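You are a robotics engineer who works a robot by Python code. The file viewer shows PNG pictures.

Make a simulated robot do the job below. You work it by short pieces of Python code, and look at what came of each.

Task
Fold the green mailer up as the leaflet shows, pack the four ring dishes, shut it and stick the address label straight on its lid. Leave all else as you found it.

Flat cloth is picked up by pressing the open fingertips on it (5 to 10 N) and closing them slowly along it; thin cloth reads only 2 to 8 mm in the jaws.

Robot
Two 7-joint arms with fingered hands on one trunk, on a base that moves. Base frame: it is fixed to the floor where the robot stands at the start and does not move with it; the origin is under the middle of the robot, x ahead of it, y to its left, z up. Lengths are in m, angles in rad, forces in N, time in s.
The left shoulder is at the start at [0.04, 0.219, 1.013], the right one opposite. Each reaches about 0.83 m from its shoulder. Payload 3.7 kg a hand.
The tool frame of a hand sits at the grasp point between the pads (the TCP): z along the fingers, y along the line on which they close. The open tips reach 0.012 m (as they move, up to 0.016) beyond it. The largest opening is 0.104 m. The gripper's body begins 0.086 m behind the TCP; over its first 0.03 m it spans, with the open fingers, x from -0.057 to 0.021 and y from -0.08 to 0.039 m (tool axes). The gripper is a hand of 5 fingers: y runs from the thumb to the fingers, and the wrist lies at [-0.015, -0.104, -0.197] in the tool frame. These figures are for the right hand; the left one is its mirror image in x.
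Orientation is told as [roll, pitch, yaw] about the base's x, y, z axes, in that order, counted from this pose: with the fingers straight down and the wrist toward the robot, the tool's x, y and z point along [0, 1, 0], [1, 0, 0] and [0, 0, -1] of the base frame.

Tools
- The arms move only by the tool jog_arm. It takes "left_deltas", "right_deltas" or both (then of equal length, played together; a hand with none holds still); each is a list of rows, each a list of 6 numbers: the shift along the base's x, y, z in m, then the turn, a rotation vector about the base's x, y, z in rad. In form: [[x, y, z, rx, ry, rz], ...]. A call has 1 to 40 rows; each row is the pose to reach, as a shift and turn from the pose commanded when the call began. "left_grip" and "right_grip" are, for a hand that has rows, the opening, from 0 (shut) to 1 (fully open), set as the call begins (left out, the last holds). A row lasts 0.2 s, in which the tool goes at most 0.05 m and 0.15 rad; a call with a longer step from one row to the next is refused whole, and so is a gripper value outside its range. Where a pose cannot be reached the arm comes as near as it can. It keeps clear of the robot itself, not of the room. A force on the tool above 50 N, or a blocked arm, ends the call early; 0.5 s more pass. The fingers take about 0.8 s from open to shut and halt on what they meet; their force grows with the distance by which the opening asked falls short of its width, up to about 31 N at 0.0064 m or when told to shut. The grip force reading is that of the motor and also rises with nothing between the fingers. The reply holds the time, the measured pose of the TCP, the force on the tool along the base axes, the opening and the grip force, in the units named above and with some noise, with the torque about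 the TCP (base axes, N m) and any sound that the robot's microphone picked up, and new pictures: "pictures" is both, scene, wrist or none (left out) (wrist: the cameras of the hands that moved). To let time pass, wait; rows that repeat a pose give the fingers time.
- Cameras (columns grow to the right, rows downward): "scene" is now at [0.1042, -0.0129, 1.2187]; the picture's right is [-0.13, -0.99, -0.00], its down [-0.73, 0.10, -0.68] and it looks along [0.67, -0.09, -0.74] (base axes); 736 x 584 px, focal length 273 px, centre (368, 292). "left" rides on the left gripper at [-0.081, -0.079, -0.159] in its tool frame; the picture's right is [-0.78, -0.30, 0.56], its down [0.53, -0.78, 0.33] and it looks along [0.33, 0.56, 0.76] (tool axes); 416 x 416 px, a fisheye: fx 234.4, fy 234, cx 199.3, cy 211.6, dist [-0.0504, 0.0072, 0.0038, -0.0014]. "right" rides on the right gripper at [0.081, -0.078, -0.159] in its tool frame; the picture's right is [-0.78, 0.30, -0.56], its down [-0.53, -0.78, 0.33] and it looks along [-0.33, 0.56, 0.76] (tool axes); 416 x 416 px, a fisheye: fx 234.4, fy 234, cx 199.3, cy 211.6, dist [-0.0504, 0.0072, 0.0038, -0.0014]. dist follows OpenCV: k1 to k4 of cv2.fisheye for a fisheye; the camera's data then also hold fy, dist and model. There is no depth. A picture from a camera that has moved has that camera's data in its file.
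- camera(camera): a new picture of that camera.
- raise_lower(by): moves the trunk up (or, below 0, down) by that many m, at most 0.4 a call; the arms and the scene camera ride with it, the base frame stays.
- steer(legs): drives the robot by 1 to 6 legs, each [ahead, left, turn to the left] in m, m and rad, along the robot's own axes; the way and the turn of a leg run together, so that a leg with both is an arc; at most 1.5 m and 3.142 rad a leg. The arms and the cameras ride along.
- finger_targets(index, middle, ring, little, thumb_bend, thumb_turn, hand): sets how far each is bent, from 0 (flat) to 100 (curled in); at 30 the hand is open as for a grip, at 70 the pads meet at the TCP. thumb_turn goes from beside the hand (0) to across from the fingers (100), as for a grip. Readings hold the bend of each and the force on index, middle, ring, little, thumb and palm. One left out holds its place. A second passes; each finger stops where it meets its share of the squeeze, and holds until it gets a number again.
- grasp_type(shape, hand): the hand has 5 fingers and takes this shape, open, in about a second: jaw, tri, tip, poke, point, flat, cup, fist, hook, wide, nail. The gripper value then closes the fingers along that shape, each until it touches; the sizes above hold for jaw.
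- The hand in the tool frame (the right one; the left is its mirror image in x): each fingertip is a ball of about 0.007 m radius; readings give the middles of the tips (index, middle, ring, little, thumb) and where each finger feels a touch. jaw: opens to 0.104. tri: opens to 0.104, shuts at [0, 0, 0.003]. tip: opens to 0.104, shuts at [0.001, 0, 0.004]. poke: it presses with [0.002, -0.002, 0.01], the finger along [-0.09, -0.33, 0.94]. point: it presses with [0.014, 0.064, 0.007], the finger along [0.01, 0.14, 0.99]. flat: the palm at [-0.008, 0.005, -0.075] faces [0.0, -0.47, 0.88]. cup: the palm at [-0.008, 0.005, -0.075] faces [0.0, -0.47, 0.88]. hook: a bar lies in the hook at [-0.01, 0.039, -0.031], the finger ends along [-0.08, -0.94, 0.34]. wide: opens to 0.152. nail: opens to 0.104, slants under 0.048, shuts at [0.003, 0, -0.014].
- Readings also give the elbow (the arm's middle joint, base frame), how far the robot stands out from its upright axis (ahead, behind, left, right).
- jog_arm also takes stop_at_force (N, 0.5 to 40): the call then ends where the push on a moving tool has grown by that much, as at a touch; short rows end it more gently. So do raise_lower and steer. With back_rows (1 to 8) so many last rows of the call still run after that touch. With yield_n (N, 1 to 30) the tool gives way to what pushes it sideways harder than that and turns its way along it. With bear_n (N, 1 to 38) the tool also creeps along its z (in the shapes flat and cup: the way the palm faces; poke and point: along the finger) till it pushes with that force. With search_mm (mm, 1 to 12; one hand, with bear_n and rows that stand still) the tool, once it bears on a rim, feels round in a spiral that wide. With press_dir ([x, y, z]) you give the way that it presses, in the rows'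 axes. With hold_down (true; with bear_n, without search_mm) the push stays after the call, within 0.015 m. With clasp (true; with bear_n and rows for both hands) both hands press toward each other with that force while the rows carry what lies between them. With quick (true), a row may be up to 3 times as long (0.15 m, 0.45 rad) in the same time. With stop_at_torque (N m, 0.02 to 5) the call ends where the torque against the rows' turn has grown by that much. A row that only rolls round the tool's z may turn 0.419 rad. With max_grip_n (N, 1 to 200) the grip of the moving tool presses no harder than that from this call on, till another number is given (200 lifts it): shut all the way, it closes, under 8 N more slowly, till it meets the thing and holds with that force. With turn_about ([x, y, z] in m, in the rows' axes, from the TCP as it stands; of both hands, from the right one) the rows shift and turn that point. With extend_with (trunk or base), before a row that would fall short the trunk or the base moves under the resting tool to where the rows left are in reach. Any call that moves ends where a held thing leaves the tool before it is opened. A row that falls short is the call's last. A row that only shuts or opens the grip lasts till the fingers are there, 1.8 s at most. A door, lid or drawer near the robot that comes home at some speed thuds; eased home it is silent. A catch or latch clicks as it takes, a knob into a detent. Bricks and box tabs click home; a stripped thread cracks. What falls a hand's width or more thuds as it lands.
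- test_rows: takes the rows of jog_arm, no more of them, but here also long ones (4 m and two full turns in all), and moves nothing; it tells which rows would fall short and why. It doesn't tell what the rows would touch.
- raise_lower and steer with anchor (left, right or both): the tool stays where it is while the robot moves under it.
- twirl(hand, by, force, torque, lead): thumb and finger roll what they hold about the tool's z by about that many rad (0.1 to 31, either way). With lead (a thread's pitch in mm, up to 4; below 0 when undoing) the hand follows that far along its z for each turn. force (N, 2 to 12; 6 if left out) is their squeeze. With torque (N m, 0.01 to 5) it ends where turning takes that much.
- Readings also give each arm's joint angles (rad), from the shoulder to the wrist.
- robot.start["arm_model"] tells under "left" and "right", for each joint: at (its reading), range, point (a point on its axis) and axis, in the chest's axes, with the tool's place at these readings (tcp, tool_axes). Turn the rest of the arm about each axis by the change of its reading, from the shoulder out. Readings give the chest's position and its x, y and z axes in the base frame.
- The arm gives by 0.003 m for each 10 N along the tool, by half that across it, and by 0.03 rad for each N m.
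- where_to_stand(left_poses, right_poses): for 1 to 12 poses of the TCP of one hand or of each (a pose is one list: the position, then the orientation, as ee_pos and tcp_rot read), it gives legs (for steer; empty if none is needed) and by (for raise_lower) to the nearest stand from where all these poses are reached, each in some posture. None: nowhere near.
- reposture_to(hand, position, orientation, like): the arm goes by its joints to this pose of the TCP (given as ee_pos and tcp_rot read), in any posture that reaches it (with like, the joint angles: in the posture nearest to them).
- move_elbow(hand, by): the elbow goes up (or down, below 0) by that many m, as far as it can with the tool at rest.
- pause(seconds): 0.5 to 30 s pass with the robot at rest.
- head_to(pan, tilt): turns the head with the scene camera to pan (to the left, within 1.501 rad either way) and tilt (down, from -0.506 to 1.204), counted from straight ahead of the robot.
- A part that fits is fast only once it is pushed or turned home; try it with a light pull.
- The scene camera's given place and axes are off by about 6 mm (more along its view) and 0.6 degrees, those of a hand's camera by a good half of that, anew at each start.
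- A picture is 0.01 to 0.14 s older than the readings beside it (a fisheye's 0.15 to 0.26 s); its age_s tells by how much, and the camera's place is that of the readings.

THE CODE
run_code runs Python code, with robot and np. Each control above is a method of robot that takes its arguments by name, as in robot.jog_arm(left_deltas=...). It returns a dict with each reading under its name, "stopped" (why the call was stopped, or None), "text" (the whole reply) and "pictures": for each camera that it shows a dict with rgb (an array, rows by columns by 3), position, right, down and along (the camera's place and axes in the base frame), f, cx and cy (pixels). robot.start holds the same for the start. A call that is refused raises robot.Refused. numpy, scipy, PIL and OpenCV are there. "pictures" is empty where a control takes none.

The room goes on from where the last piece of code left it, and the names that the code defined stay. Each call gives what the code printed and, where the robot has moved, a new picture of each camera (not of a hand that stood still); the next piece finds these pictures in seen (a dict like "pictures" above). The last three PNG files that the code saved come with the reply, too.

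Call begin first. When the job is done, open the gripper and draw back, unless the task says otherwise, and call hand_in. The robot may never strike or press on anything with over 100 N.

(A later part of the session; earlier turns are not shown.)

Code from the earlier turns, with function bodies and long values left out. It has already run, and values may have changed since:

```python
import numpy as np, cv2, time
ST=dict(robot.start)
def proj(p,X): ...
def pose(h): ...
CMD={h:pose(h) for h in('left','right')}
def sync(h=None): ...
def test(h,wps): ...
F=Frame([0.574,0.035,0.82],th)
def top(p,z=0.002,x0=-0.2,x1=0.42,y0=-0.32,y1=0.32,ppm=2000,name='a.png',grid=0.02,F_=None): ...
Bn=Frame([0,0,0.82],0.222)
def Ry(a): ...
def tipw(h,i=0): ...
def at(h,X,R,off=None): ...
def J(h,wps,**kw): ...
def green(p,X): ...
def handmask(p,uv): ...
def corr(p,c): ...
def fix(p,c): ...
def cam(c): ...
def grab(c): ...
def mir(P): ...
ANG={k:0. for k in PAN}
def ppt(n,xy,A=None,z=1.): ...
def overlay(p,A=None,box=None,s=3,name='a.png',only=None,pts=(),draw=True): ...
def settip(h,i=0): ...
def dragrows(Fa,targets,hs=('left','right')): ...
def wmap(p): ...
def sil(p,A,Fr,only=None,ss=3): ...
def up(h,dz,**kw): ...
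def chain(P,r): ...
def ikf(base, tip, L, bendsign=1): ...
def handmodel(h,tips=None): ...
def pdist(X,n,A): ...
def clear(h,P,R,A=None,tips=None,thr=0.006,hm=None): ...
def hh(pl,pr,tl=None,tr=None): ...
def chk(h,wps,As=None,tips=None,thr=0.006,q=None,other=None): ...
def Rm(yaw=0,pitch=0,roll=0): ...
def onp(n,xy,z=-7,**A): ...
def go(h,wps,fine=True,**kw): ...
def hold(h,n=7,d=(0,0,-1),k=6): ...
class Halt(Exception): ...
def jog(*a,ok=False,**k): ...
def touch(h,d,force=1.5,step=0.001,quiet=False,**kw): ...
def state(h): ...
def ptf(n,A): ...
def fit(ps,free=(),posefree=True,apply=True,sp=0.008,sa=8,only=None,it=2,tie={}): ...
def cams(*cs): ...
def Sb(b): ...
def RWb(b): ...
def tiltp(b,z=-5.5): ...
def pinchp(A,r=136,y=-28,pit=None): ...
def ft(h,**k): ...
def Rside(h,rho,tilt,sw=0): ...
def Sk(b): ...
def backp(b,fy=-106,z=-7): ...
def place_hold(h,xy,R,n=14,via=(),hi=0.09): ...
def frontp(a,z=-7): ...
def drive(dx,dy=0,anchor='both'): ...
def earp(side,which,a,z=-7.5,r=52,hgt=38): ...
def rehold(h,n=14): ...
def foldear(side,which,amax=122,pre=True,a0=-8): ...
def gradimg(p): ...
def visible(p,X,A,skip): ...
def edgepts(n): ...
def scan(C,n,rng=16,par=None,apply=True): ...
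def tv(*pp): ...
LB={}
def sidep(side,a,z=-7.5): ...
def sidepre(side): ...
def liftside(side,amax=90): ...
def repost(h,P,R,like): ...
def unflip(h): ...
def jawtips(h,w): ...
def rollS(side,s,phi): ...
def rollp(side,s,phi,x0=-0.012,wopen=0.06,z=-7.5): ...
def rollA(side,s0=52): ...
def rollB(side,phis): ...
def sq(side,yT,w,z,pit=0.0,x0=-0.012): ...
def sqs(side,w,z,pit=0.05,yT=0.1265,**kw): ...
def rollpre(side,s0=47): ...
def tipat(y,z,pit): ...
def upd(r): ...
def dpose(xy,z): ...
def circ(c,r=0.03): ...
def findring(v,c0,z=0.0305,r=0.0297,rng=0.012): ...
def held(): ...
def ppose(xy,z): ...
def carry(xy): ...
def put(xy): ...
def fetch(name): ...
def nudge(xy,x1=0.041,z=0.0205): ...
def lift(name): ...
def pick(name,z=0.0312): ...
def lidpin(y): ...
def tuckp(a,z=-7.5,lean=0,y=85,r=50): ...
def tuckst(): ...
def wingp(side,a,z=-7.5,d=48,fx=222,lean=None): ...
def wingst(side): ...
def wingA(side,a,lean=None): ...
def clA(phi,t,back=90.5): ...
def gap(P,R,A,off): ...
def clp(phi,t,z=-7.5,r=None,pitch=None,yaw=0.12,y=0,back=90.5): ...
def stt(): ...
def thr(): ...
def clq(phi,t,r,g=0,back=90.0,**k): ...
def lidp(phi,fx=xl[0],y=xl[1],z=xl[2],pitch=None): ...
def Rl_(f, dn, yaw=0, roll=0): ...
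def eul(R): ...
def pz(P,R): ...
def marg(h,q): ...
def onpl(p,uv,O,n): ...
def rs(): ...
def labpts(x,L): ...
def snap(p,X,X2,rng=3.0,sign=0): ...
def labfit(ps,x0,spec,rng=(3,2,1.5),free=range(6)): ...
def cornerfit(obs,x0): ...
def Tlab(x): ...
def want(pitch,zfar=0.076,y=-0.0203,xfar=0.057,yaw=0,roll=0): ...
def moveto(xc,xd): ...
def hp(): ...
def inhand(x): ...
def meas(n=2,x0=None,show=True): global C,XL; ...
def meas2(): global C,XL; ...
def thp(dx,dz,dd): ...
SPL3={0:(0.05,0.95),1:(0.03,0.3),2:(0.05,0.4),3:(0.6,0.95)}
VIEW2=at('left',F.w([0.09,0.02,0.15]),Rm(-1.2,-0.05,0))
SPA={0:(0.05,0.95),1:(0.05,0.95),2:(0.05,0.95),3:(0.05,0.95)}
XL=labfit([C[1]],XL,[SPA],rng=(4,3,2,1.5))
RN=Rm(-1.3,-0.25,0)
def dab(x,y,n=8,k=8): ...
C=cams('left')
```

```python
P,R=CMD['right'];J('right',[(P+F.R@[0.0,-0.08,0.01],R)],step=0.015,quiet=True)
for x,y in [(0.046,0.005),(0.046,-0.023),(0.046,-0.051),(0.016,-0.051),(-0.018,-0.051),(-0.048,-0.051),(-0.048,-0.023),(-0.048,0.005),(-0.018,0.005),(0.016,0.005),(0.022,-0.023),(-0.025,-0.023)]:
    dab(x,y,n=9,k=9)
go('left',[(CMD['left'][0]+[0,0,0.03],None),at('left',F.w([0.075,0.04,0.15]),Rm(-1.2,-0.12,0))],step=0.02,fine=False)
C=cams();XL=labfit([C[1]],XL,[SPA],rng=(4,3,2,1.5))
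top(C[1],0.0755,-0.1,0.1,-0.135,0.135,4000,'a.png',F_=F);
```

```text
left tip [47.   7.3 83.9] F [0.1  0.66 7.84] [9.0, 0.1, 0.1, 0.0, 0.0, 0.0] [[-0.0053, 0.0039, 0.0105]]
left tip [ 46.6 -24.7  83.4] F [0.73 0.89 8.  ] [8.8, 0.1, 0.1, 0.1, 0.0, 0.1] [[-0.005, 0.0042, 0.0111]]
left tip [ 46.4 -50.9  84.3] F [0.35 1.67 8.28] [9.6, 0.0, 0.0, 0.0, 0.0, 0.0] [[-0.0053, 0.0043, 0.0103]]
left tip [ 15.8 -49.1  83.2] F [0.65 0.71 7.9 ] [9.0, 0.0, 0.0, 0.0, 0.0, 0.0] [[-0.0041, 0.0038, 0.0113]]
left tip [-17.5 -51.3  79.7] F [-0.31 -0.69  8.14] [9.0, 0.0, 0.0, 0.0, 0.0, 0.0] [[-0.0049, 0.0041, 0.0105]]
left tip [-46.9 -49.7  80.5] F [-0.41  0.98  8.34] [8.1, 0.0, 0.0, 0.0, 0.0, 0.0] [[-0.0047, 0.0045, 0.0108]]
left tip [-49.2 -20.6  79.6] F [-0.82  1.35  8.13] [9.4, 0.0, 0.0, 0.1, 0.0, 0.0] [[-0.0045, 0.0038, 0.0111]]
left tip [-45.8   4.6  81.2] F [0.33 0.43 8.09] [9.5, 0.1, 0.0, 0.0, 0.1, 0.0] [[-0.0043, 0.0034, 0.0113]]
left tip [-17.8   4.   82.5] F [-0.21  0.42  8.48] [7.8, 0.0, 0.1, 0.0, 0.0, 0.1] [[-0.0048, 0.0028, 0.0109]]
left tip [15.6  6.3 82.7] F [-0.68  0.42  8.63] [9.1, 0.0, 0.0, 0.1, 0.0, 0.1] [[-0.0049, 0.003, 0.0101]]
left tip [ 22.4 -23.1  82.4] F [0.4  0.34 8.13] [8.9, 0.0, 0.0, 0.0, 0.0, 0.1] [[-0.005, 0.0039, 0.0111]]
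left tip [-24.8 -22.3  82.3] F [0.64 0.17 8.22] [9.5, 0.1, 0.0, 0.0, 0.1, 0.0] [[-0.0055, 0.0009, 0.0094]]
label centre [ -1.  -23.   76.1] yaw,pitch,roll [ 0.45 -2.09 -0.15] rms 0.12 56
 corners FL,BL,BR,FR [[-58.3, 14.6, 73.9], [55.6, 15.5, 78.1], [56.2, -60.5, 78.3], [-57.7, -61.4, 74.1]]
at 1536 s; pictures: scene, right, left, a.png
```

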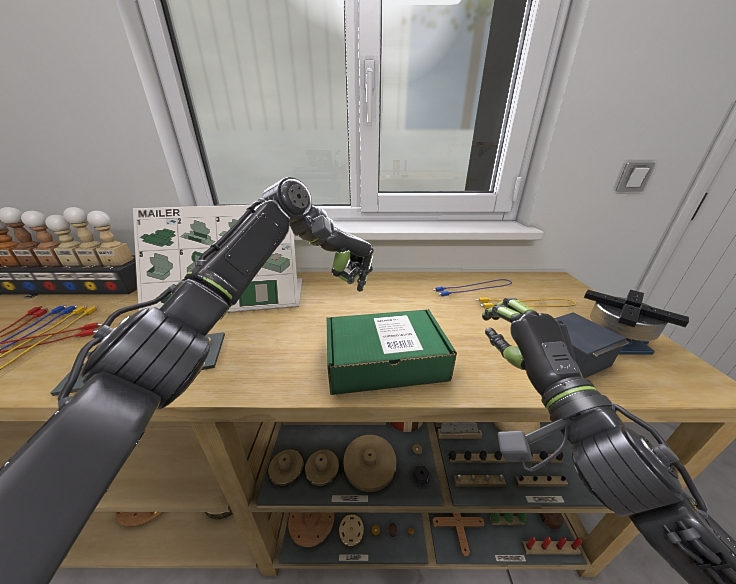

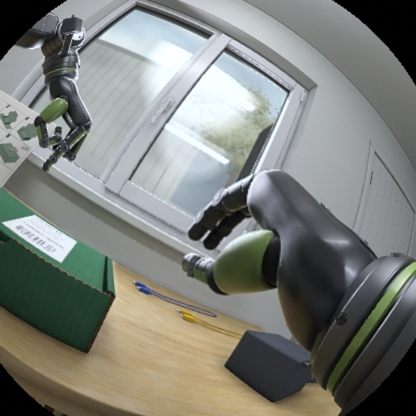

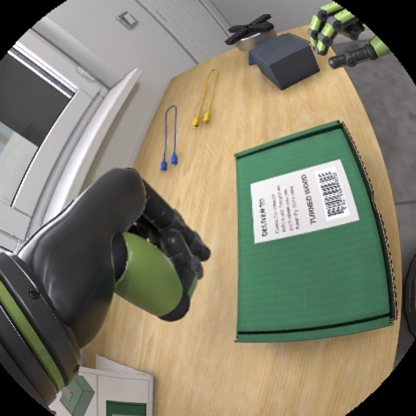

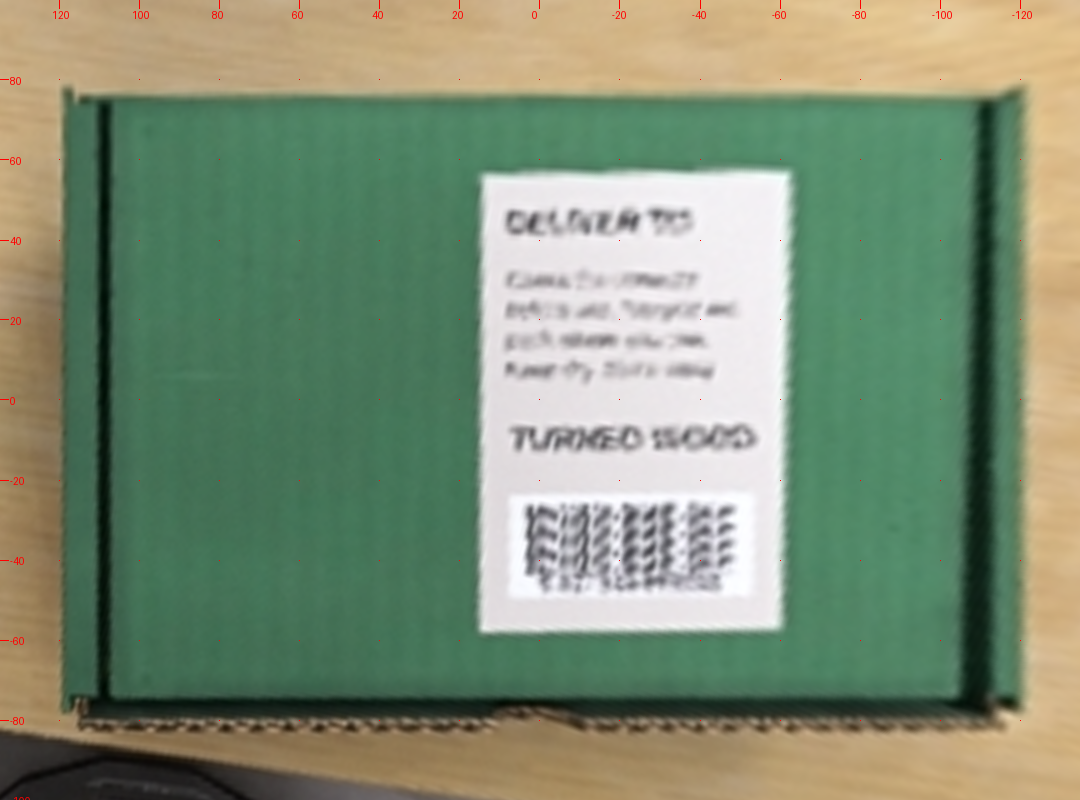

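```python
dab(0.0,-0.023,n=14,k=14)
x,y=0.03,-0.03;zt=0.0755+0.033*x+0.0075
go('left',[at('left',F.w([x,y,zt+0.010]),RN),at('left',F.w([x,y,zt+0.003]),RN)],fine=False,step=0.015)
J('left',[(None,None)],hold=10,bear_n=3,press_dir=[0,0,-1.],quiet=True);state('left')
C0=cams('left');top(C0[0],0.0755,-0.1,0.1,-0.135,0.135,4000,'a.png',F_=F)
sync('left')
J('left',[(CMD['left'][0]+F.R@[0,0.007,0],None)],step=0.001,hold=2,bear_n=3,press_dir=[0,0,-1.],quiet=True);state('left')
sync('left');up('left',0.012,step=0.006)
go('left',[(CMD['left'][0]+[0,0,0.03],None),at('left',F.w([0.075,0.04,0.15]),Rm(-1.2,-0.12,0))],step=0.02,fine=False)
C=cams();labfit([C[1]],XL,[SPA],rng=(6,4,3,2,1.5))
top(C[1],0.0755,-0.1,0.1,-0.135,0.135,4000,'b.png',F_=F);
```

```text
left tip [ -2.8 -21.2  81.7] F [-0.66  0.97 12.98] [14.4, 0.0, 0.1, 0.0, 0.0, 0.0] [[-0.0053, 0.0041, 0.0106]]
left tip [ 33.4 -32.   83. ] F [-0.63  0.5   3.62] [3.7, 0.0, 0.0, 0.0, 0.0, 0.0] [[-0.0037, 0.0059, 0.0119]]
left tip [ 32.6 -22.   83.3] F [-0.35 -0.73  3.63] [3.5, 0.0, 0.0, 0.0, 0.0, 0.0] [[-0.0054, 0.0026, 0.0106]]
label centre [ -1.2 -22.5  75. ] yaw,pitch,roll [ 0.64 -2.34 -0.54] rms 0.14 56
 corners FL,BL,BR,FR [[-58.5, 14.9, 72.3], [55.4, 16.2, 76.9], [56.2, -59.8, 77.7], [-57.7, -61.1, 73.0]]
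at 1552 s; pictures: scene, left, a.png, b.png
```

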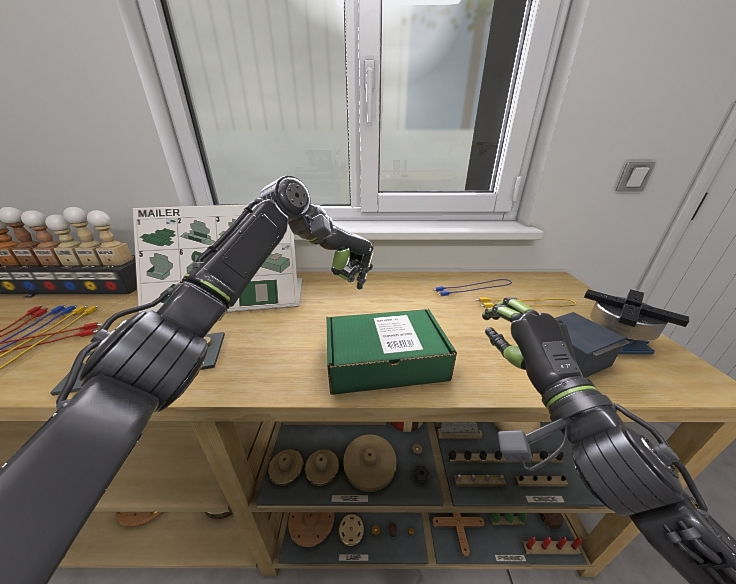

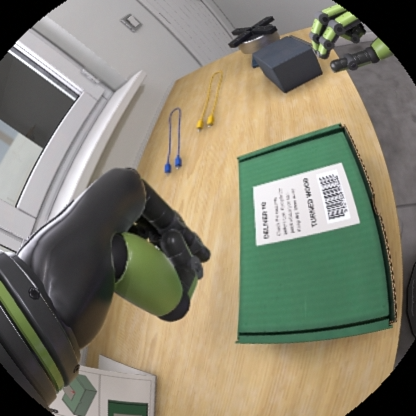

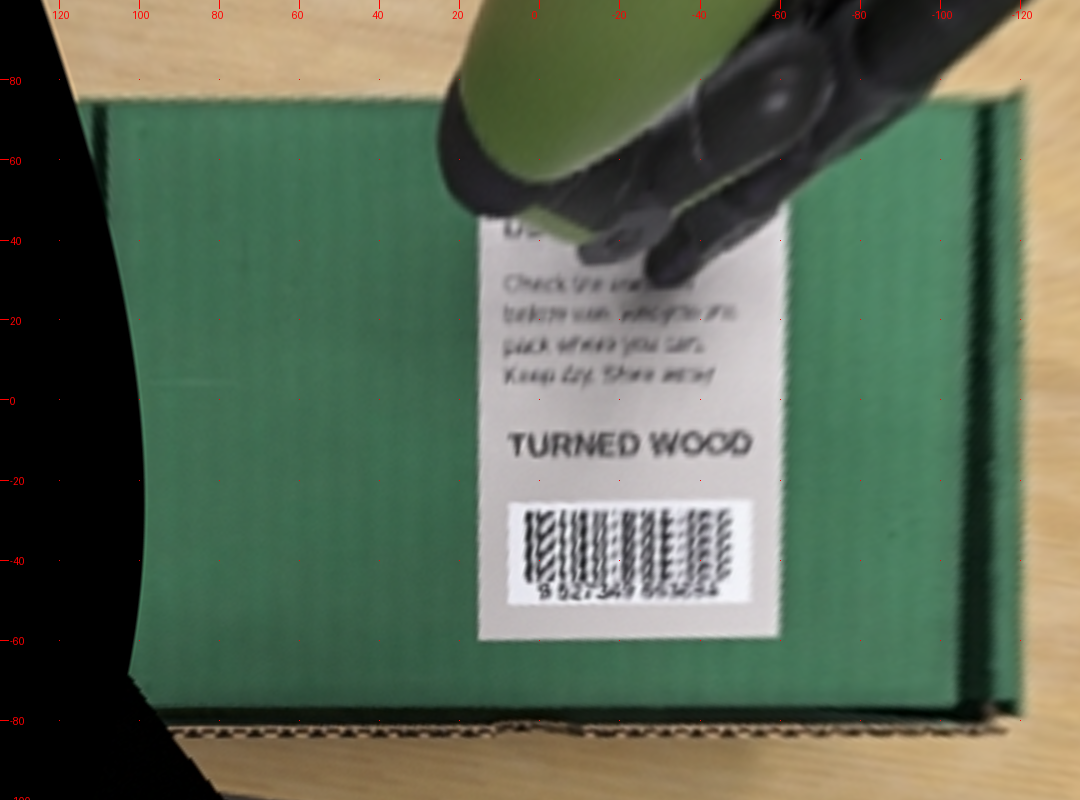

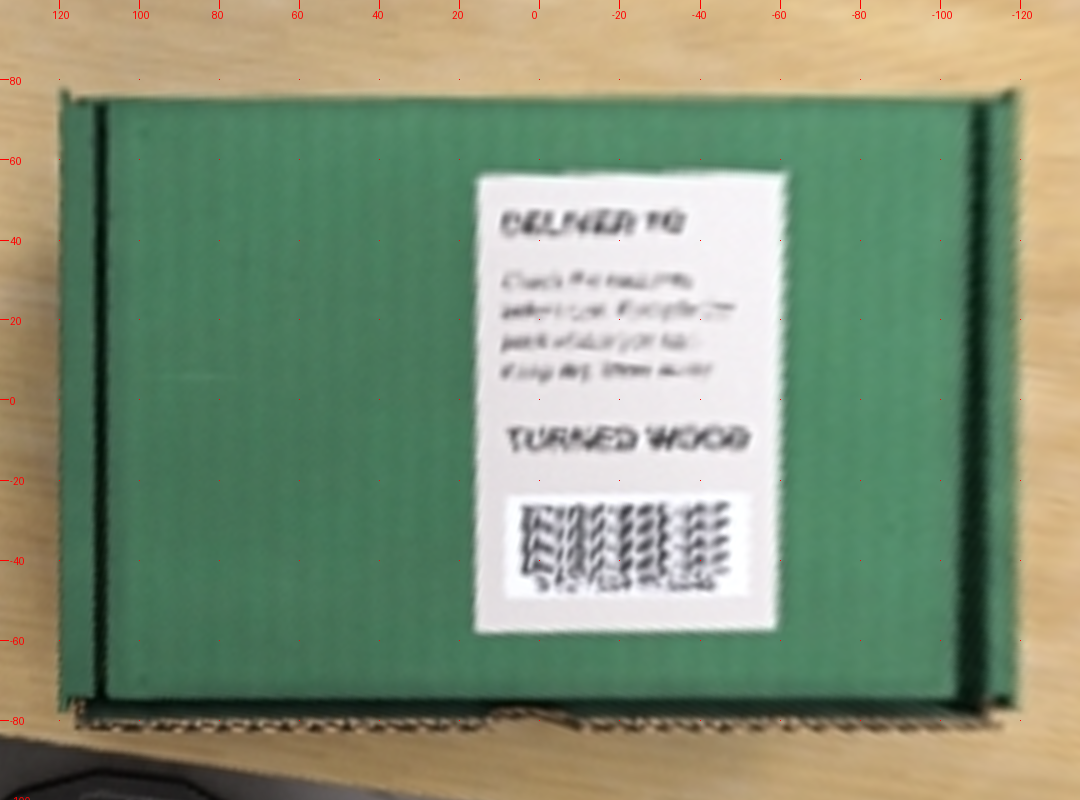

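```python
def lane(y,x0=-0.052,x1=0.050,n=6):
    zt=lambda x:0.0755+0.033*x+0.0075
    go('left',[at('left',F.w([x0,y,zt(x0)+0.013]),RN),at('left',F.w([x0,y,zt(x0)+0.003]),RN)],fine=False,step=0.02)
    J('left',[(None,None)],hold=8,bear_n=n,press_dir=[0,0,-1.],quiet=True);sync('left')
    J('left',[(CMD['left'][0]+F.R@[x1-x0,0,0.033*(x1-x0)],None)],step=0.004,hold=2,bear_n=n,press_dir=[0,0,-1.],quiet=True,stop_at_force=None);state('left')
    sync('left');up('left',0.012,step=0.006)
go('left',[at('left',F.w([-0.03,0.0,0.12]),RN)],fine=False,step=0.025)
lane(-0.023)
C=cams('scene');F0=(F.O.copy(),F.th);fit(C,apply=False)
overlay(C[0],box=(310,290,470,410),s=6,name='a.png',only=['lid','front','stripL','stripR'])
```

```text
left tip [ 47.3 -21.2  83.4] F [-1.34 -1.04  5.47] [5.9, 0.1, 0.0, 0.1, 0.1, 0.0] [[-0.0044, 0.0007, 0.0099]]
fit: bench [ 0.4555 -0.047 ] deg 8.3 {}
at 1564 s; pictures: scene, left, a.png
```

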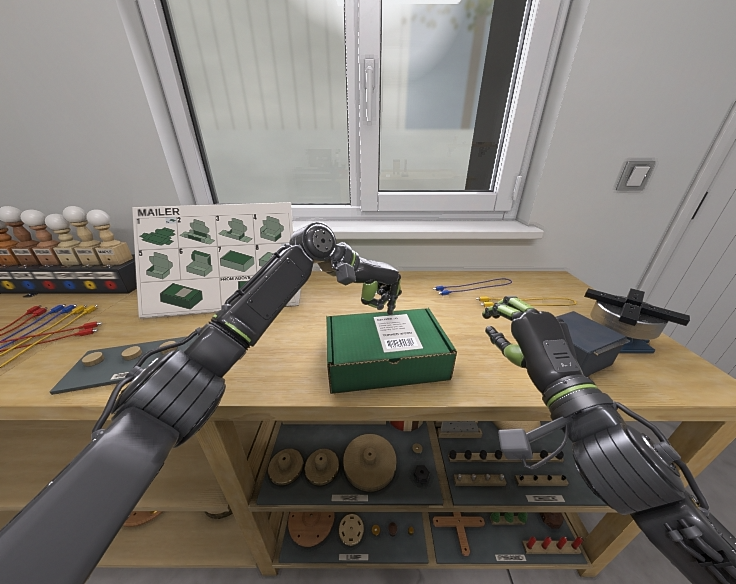

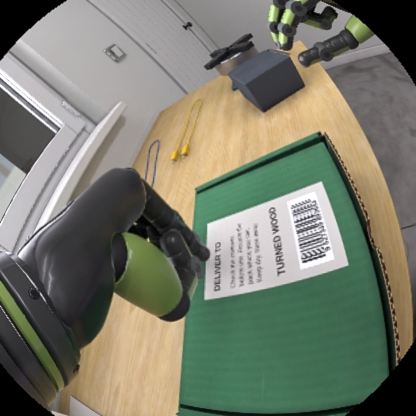

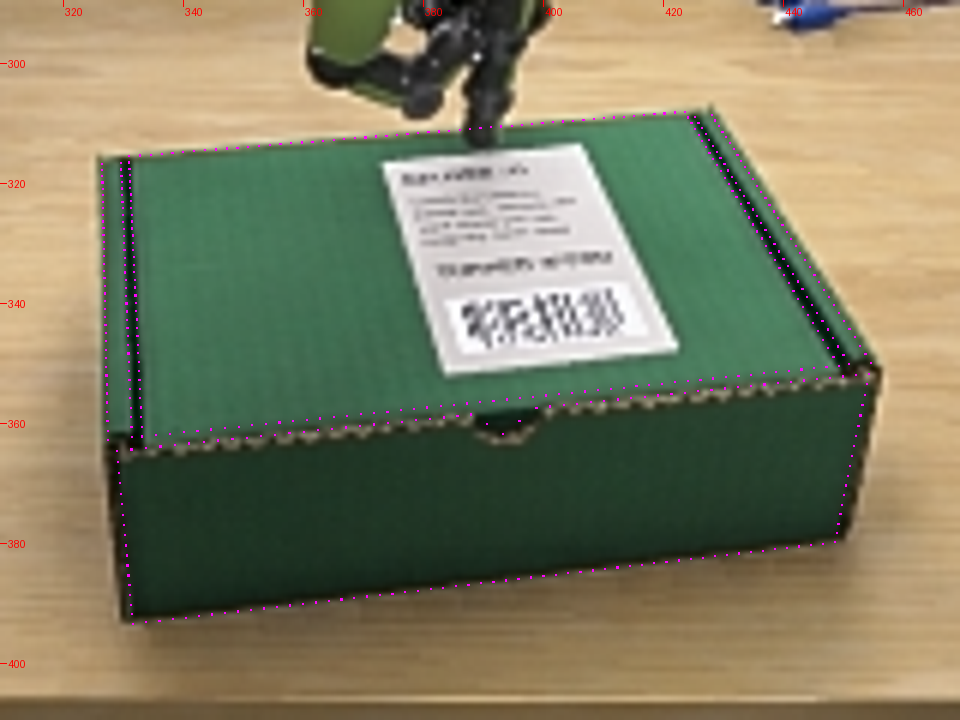

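```python
for y in (-0.008,0.007,-0.038,-0.053): lane(y)
go('left',[(CMD['left'][0]+[0,0,0.03],None),at('left',F.w([0.075,0.04,0.15]),Rm(-1.2,-0.12,0))],step=0.02,fine=False)
C=cams();XL=labfit([C[1]],XL,[SPA],rng=(6,4,3,2,1.5))
top(C[1],0.0755,-0.1,0.1,-0.135,0.135,4000,'a.png',F_=F)
ANG.update(back=90,lid=92,front=87)
scan(C,'front',rng=6,apply=False)
overlay(C[2],box=(0,190,160,370),s=6,name='b.png',draw=False)
```

```text
left tip [47.7 -3.3 83.6] F [-2.27  1.13  5.67] [5.8, 0.0, 0.0, 0.0, 0.0, 0.0] [[-0.005, 0.0004, 0.0098]]
left tip [50.1 10.5 83.7] F [-2.02 -0.53  6.13] [6.1, 0.0, 0.0, 0.0, 0.0, 0.0] [[-0.0055, 0.0034, 0.0107]]
left tip [ 46.2 -31.   84.9] F [-1.48 -0.71  5.01] [6.0, 0.0, 0.1, 0.0, 0.0, 0.0] [[-0.0071, -0.0052, 0.0081]]
left tip [ 45.  -42.2  85.1] F [-2.26  0.2   5.99] [6.0, 0.0, 0.1, 0.1, 0.1, 0.0] [[-0.0072, -0.0062, 0.0071]]
label centre [ -0.4 -22.1  75.9] yaw,pitch,roll [ 0.32 -2.13 -0.26] rms 0.12 56
 corners FL,BL,BR,FR [[-57.5, 15.6, 73.6], [56.4, 16.2, 77.9], [56.8, -59.8, 78.2], [-57.1, -60.4, 74.0]]
scan front 87.0 [('scene', 86.0, 4.9), ('left', 88.0, 4.8), ('right', 85.0, 3.6)]
at 1610 s; pictures: scene, left, a.png, b.png
```

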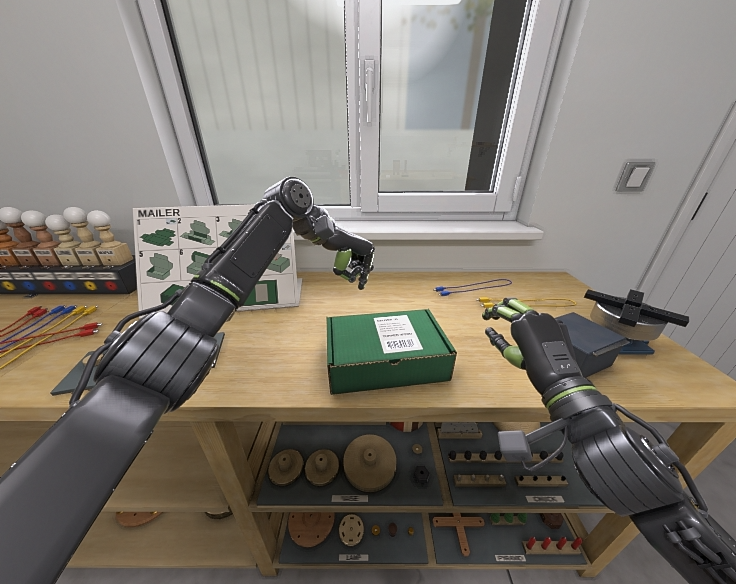

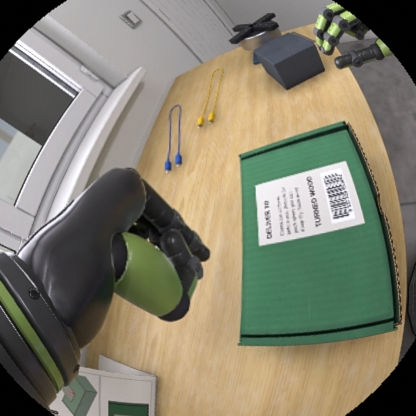

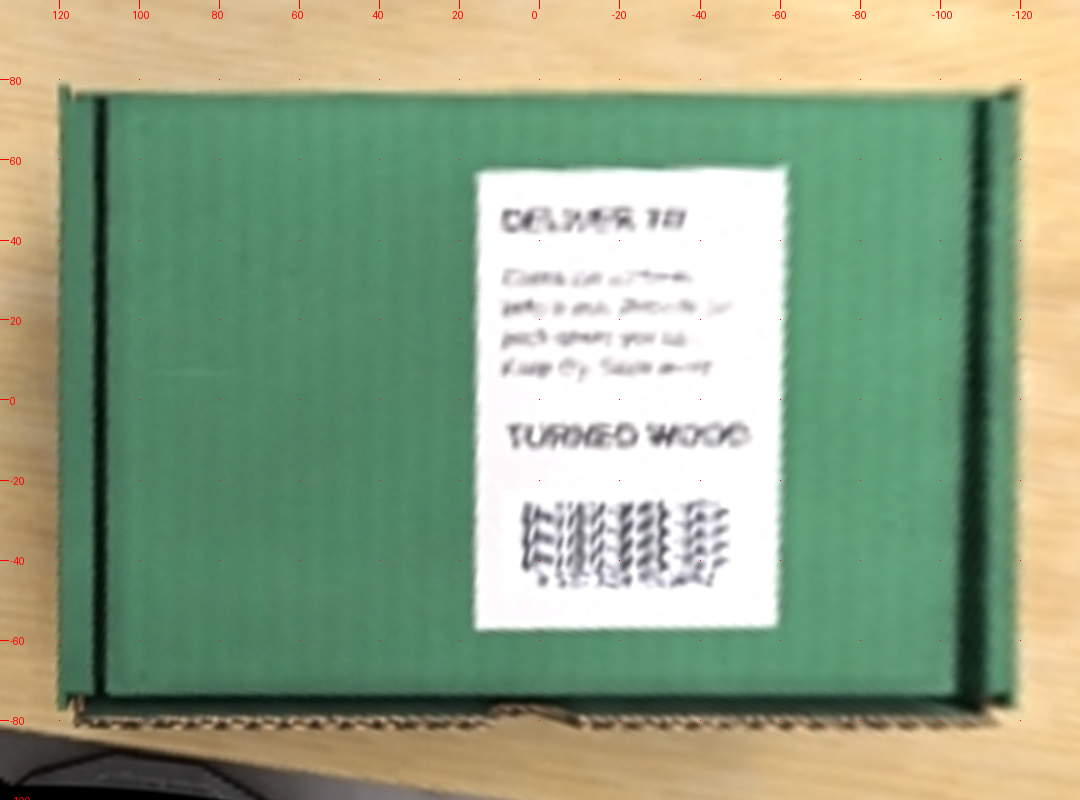

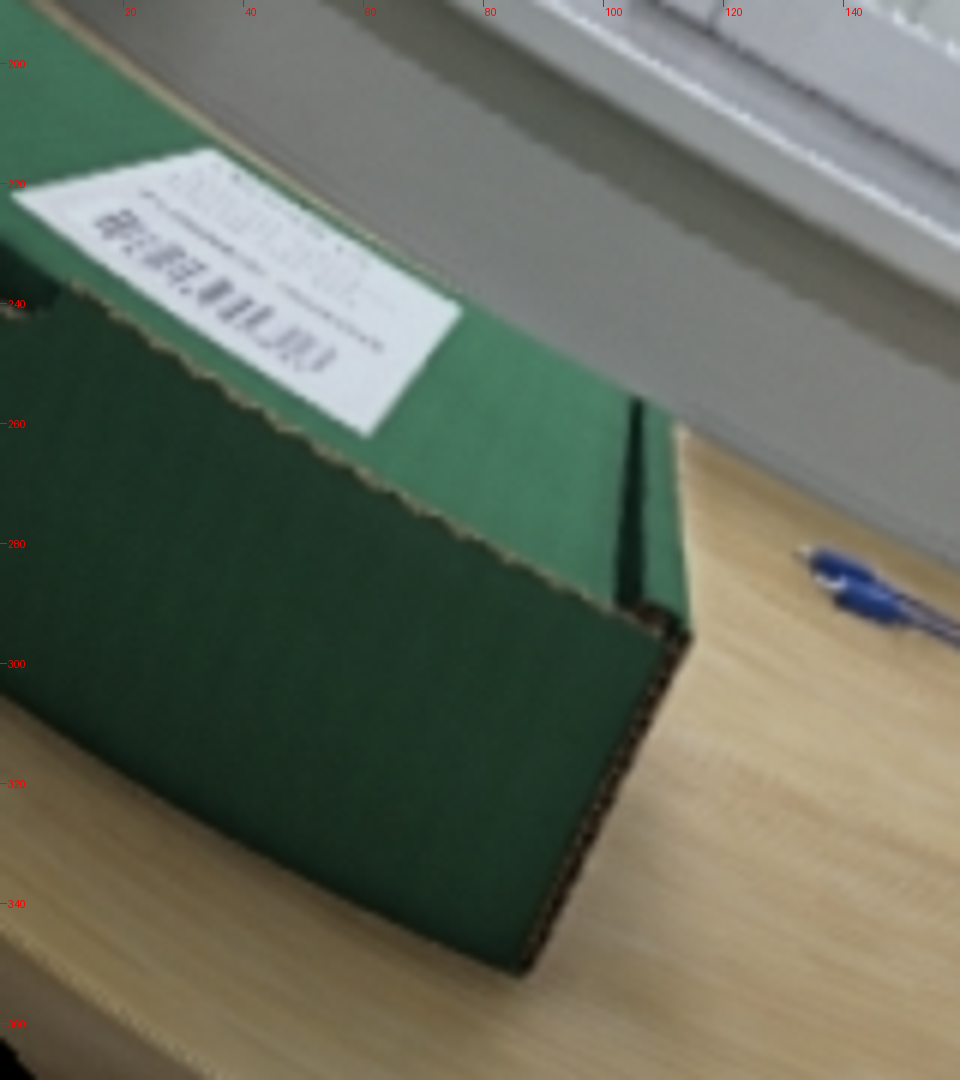

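```python
upd(robot.grasp_type(shape='poke',hand='right'));upd(robot.pause(seconds=1));settip('right');sync()
drive(-0.03,0,anchor='both')
C=cams();fit([C[0],C[1]],it=2)
RF=Rl_(F,12)
wf=[at('right',F.w(x),RF) for x in ([-0.105,-0.13,0.10],[-0.102,-0.045,0.075],[-0.095,-0.045,0.064],[-0.084,-0.045,0.064])]
HL=at('left',F.w([-0.005,-0.02,0.083]),RN)
chk('right',wf,thr=0.02,other=HL);test('right',wf);test('left',[HL])
```

```text
drive None [-0.1467 -0.0128] 0.234
fit: bench [ 0.4554 -0.0451] deg 8.2 {}
0 ok [ 0.   0.4 -0.2  2.2 -0.8 -0.3  1.1] {} (0.131, 'index', 'index')
1 ok [-0.   0.1 -0.4  2.2 -1.  -0.3  1. ] {'index/front': 13} (0.087, 'index', 'index')
2 ok [-0.   0.1 -0.3  2.1 -1.1 -0.2  1. ] {'index/front': 7, 'index/lid': 15, 'index/tuck': 14} (0.082, 'index', 'index')
3 ok [ 0.   0.  -0.3  2.1 -1.1 -0.2  1. ] {'index/front': -4, 'index/lid': 5, 'index/tuck': 3} (0.072, 'index', 'index')
every row is in reach
right fingertips at the last pose, as now bent (base frame): [[0.391, -0.015, 0.883], [0.349, -0.043, 0.889], [0.346, -0.061, 0.887], [0.344, -0.076, 0.888], [0.349, -0.027, 0.888]]
every row is in reach
left fingertips at the last pose, as now bent (base frame): [[0.457, 0.039, 0.902], [0.456, 0.058, 0.949], [0.466, 0.072, 0.957], [0.473, 0.082, 0.962], [0.445, 0.047, 0.944]]
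at 1614 s; pictures: scene, right
```

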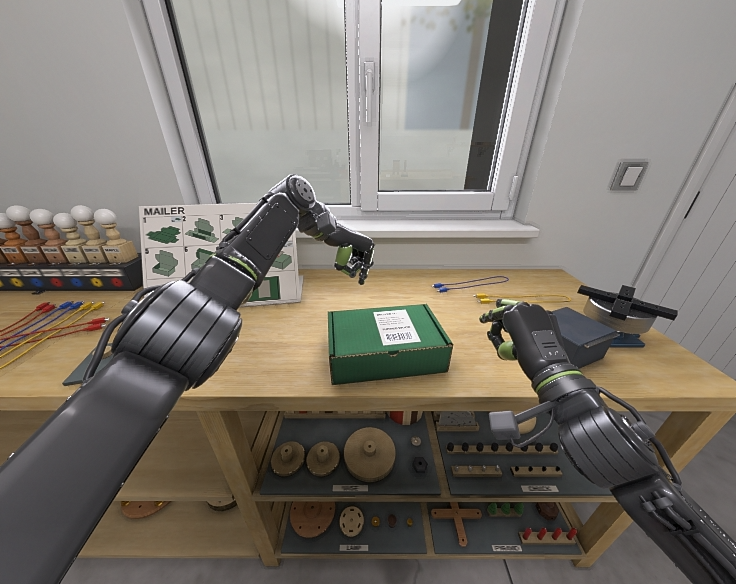

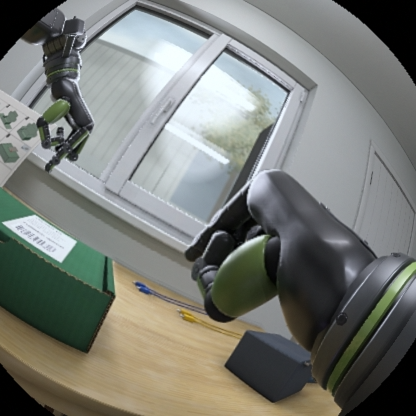

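```python
go('left',[at('left',F.w([0.0,-0.02,0.11]),RN),at('left',F.w([-0.005,-0.02,0.086]),RN)],fine=False,step=0.015)
J('left',[(None,None)],hold=10,bear_n=10,press_dir=[0,0,-1.],hold_down=True,quiet=True);state('left')
go('right',wf[:3],step=0.012,stop_at_force=None)
C=cams();scan([C[0],C[1]],'front',rng=6,apply=False)
touch('right',F.R@[0.013,0,0],force=2.2);upd(robot.pause(seconds=0.5));state('right')
C=cams();scan([C[0],C[1]],'front',rng=6,apply=False)
top(C[1],0.0755,-0.1,0.1,-0.135,0.135,4000,'a.png',F_=F)
sync('right');J('right',[(CMD['right'][0]+F.R@[-0.015,0,0],None)],step=0.003,quiet=True)
C=cams();scan([C[0],C[1]],'front',rng=6,apply=False)
top(C[1],0.0755,-0.1,0.1,-0.135,0.135,4000,'b.png',F_=F);
```

```text
left tip [ -5.3 -19.6  81. ] F [0.64 0.32 7.92] [10.6, 0.0, 0.0, 0.0, 0.1, 0.1] [[-0.0052, 0.0027, 0.01]]
scan front 89.0 [('scene', 86.0, 3.6), ('left', 88.0, 9.8)]
STOP stopped in row 7 (right hand): the force on the tool changed by as much as was asked 
right tip [-90.3 -43.3  63. ] None [0.0, 0.0, 0.0, 0.0, 0.0, 0.0] [0.0, -0.8, -0.7]
right tip [-90.3 -43.2  63.2] F [ 0.1  -0.11  0.22] [0.0, 0.0, 0.0, 0.0, 0.1, 0.0] []
scan front 88.0 [('scene', 86.0, 3.3), ('left', 87.0, 8.0)]
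scan front 88.0 [('scene', 86.0, 4.4), ('left', 88.0, 6.9)]
at 1630 s; pictures: scene, right, left, a.png, b.png
```

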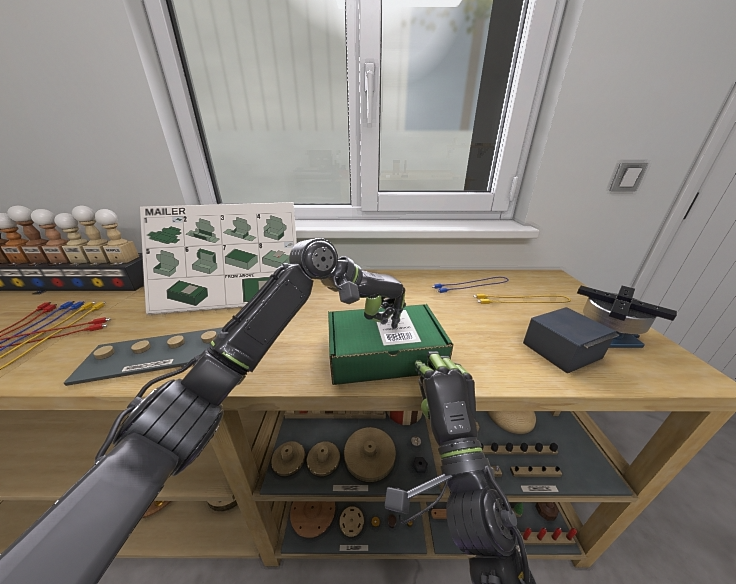

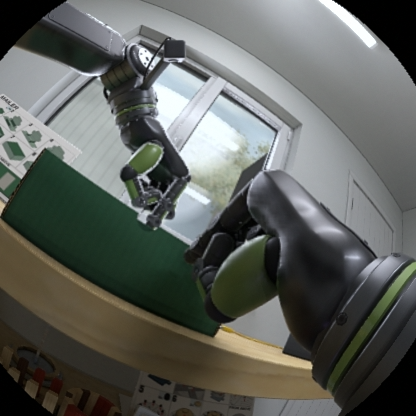

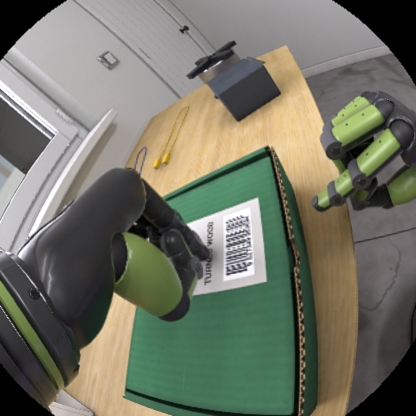

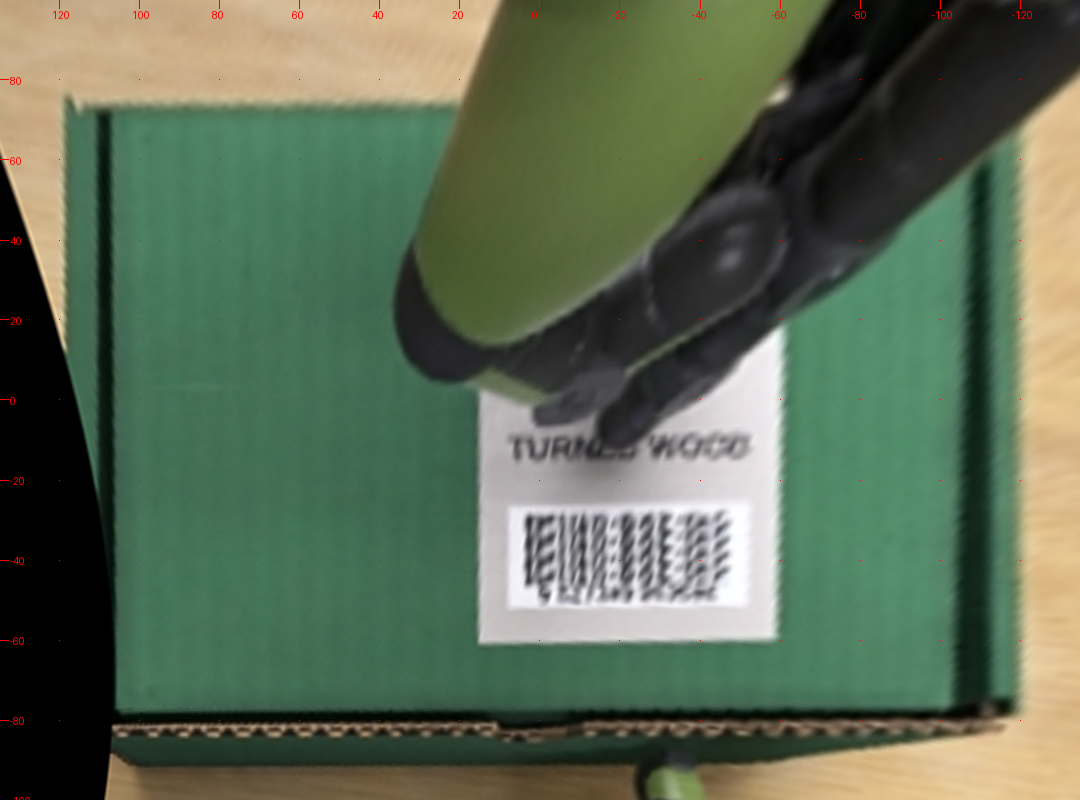

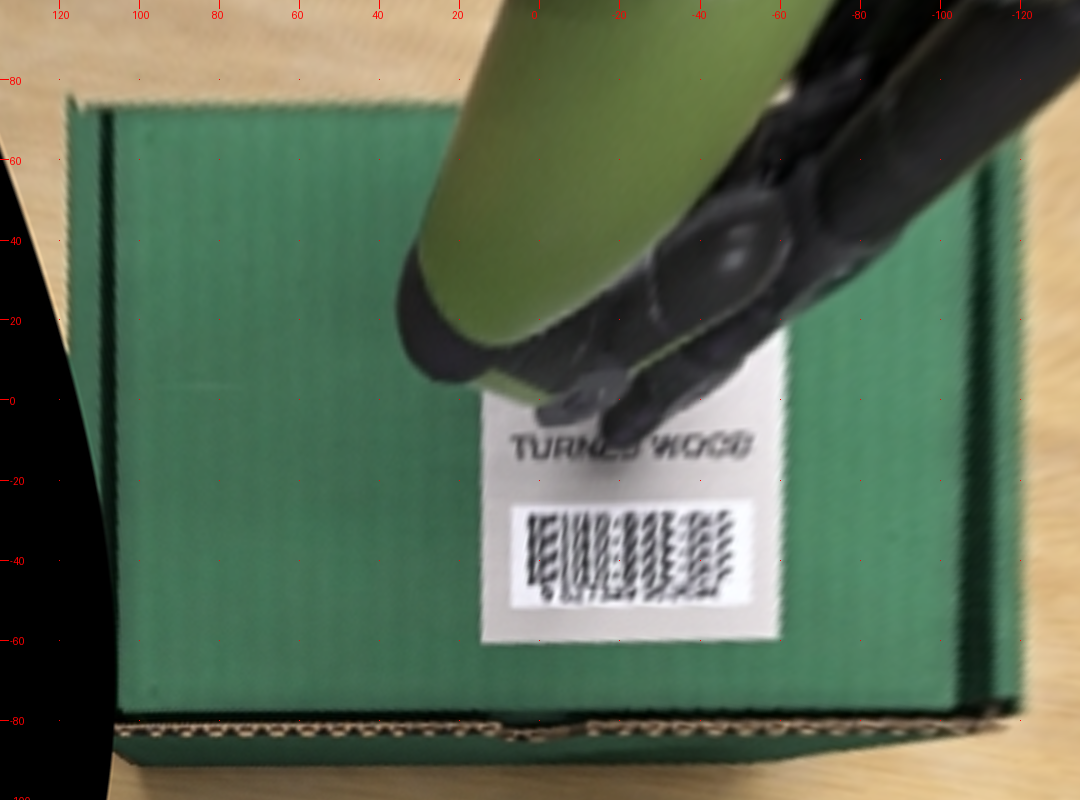

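```python
sync('left');up('left',0.012,step=0.004)
go('left',[(CMD['left'][0]+[0,0,0.05],None),at('left',F.w([-0.03,0.2,0.2]),Rm(-1.2,-0.25,0))],step=0.025,fine=False)
P,R=CMD['right'];w=[(P+F.R@[-0.005,-0.08,0.02],R),(Bn.w([0.30,-0.27,0.13]),R)]
chk('right',w,thr=0.03);test('right',w)
go('right',w,step=0.02,fine=False)
drive(-0.04,0,anchor=None)
r=upd(robot.raise_lower(by=0.12));sync()
upd(robot.grasp_type(shape='jaw',hand='left'));upd(robot.grasp_type(shape='jaw',hand='right'));sync()
jog(L=[(None,None)],R=[(None,None)],lg=1.0,rg=1.0,hold=4,quiet=True)
upd(robot.head_to(pan=0.0,tilt=0.6));upd(robot.pause(seconds=10))
C=cams()
for h in('left','right'):print(h,np.round(Bn.l(pose(h)[0]),3),ST[h+'_gripper_width'],clear(h,*pose(h),thr=0.06))
uv=proj(C[0],F.w([0,0,0.05]));u,v=map(int,uv)
overlay(C[0],box=(u-75,v-55,u+75,v+55),s=7,name='a.png',draw=False)
overlay(C[0],box=(0,150,736,450),s=2,name='b.png',draw=False,pts=[LB[k] for k in('tBL','tFL','tBR','bBL','bFL')])
overlay(C[1],s=2.5,name='c.png',draw=False)
```

```text
0 ok [-0.   0.3 -0.2  2.2 -0.8 -0.3  1.1] {'index/front': 24, 'index/efR': 25, 'index/sideR': 26} 
1 ok [-0.3  0.6  0.1  2.5 -0.6 -0.3  1.2] {} 
every row is in reach
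right fingertips at the last pose, as now bent (base frame): [[0.352, -0.195, 0.946], [0.311, -0.224, 0.954], [0.309, -0.241, 0.952], [0.307, -0.256, 0.953], [0.312, -0.207, 0.953]]
drive None [-0.1856 -0.016 ] 0.224
left [0.357 0.153 0.314] 0.1024 {}
right [ 0.258 -0.272  0.249] 0.0953 {}
at 1656 s; pictures: scene, right, left, a.png, b.png, c.png
```

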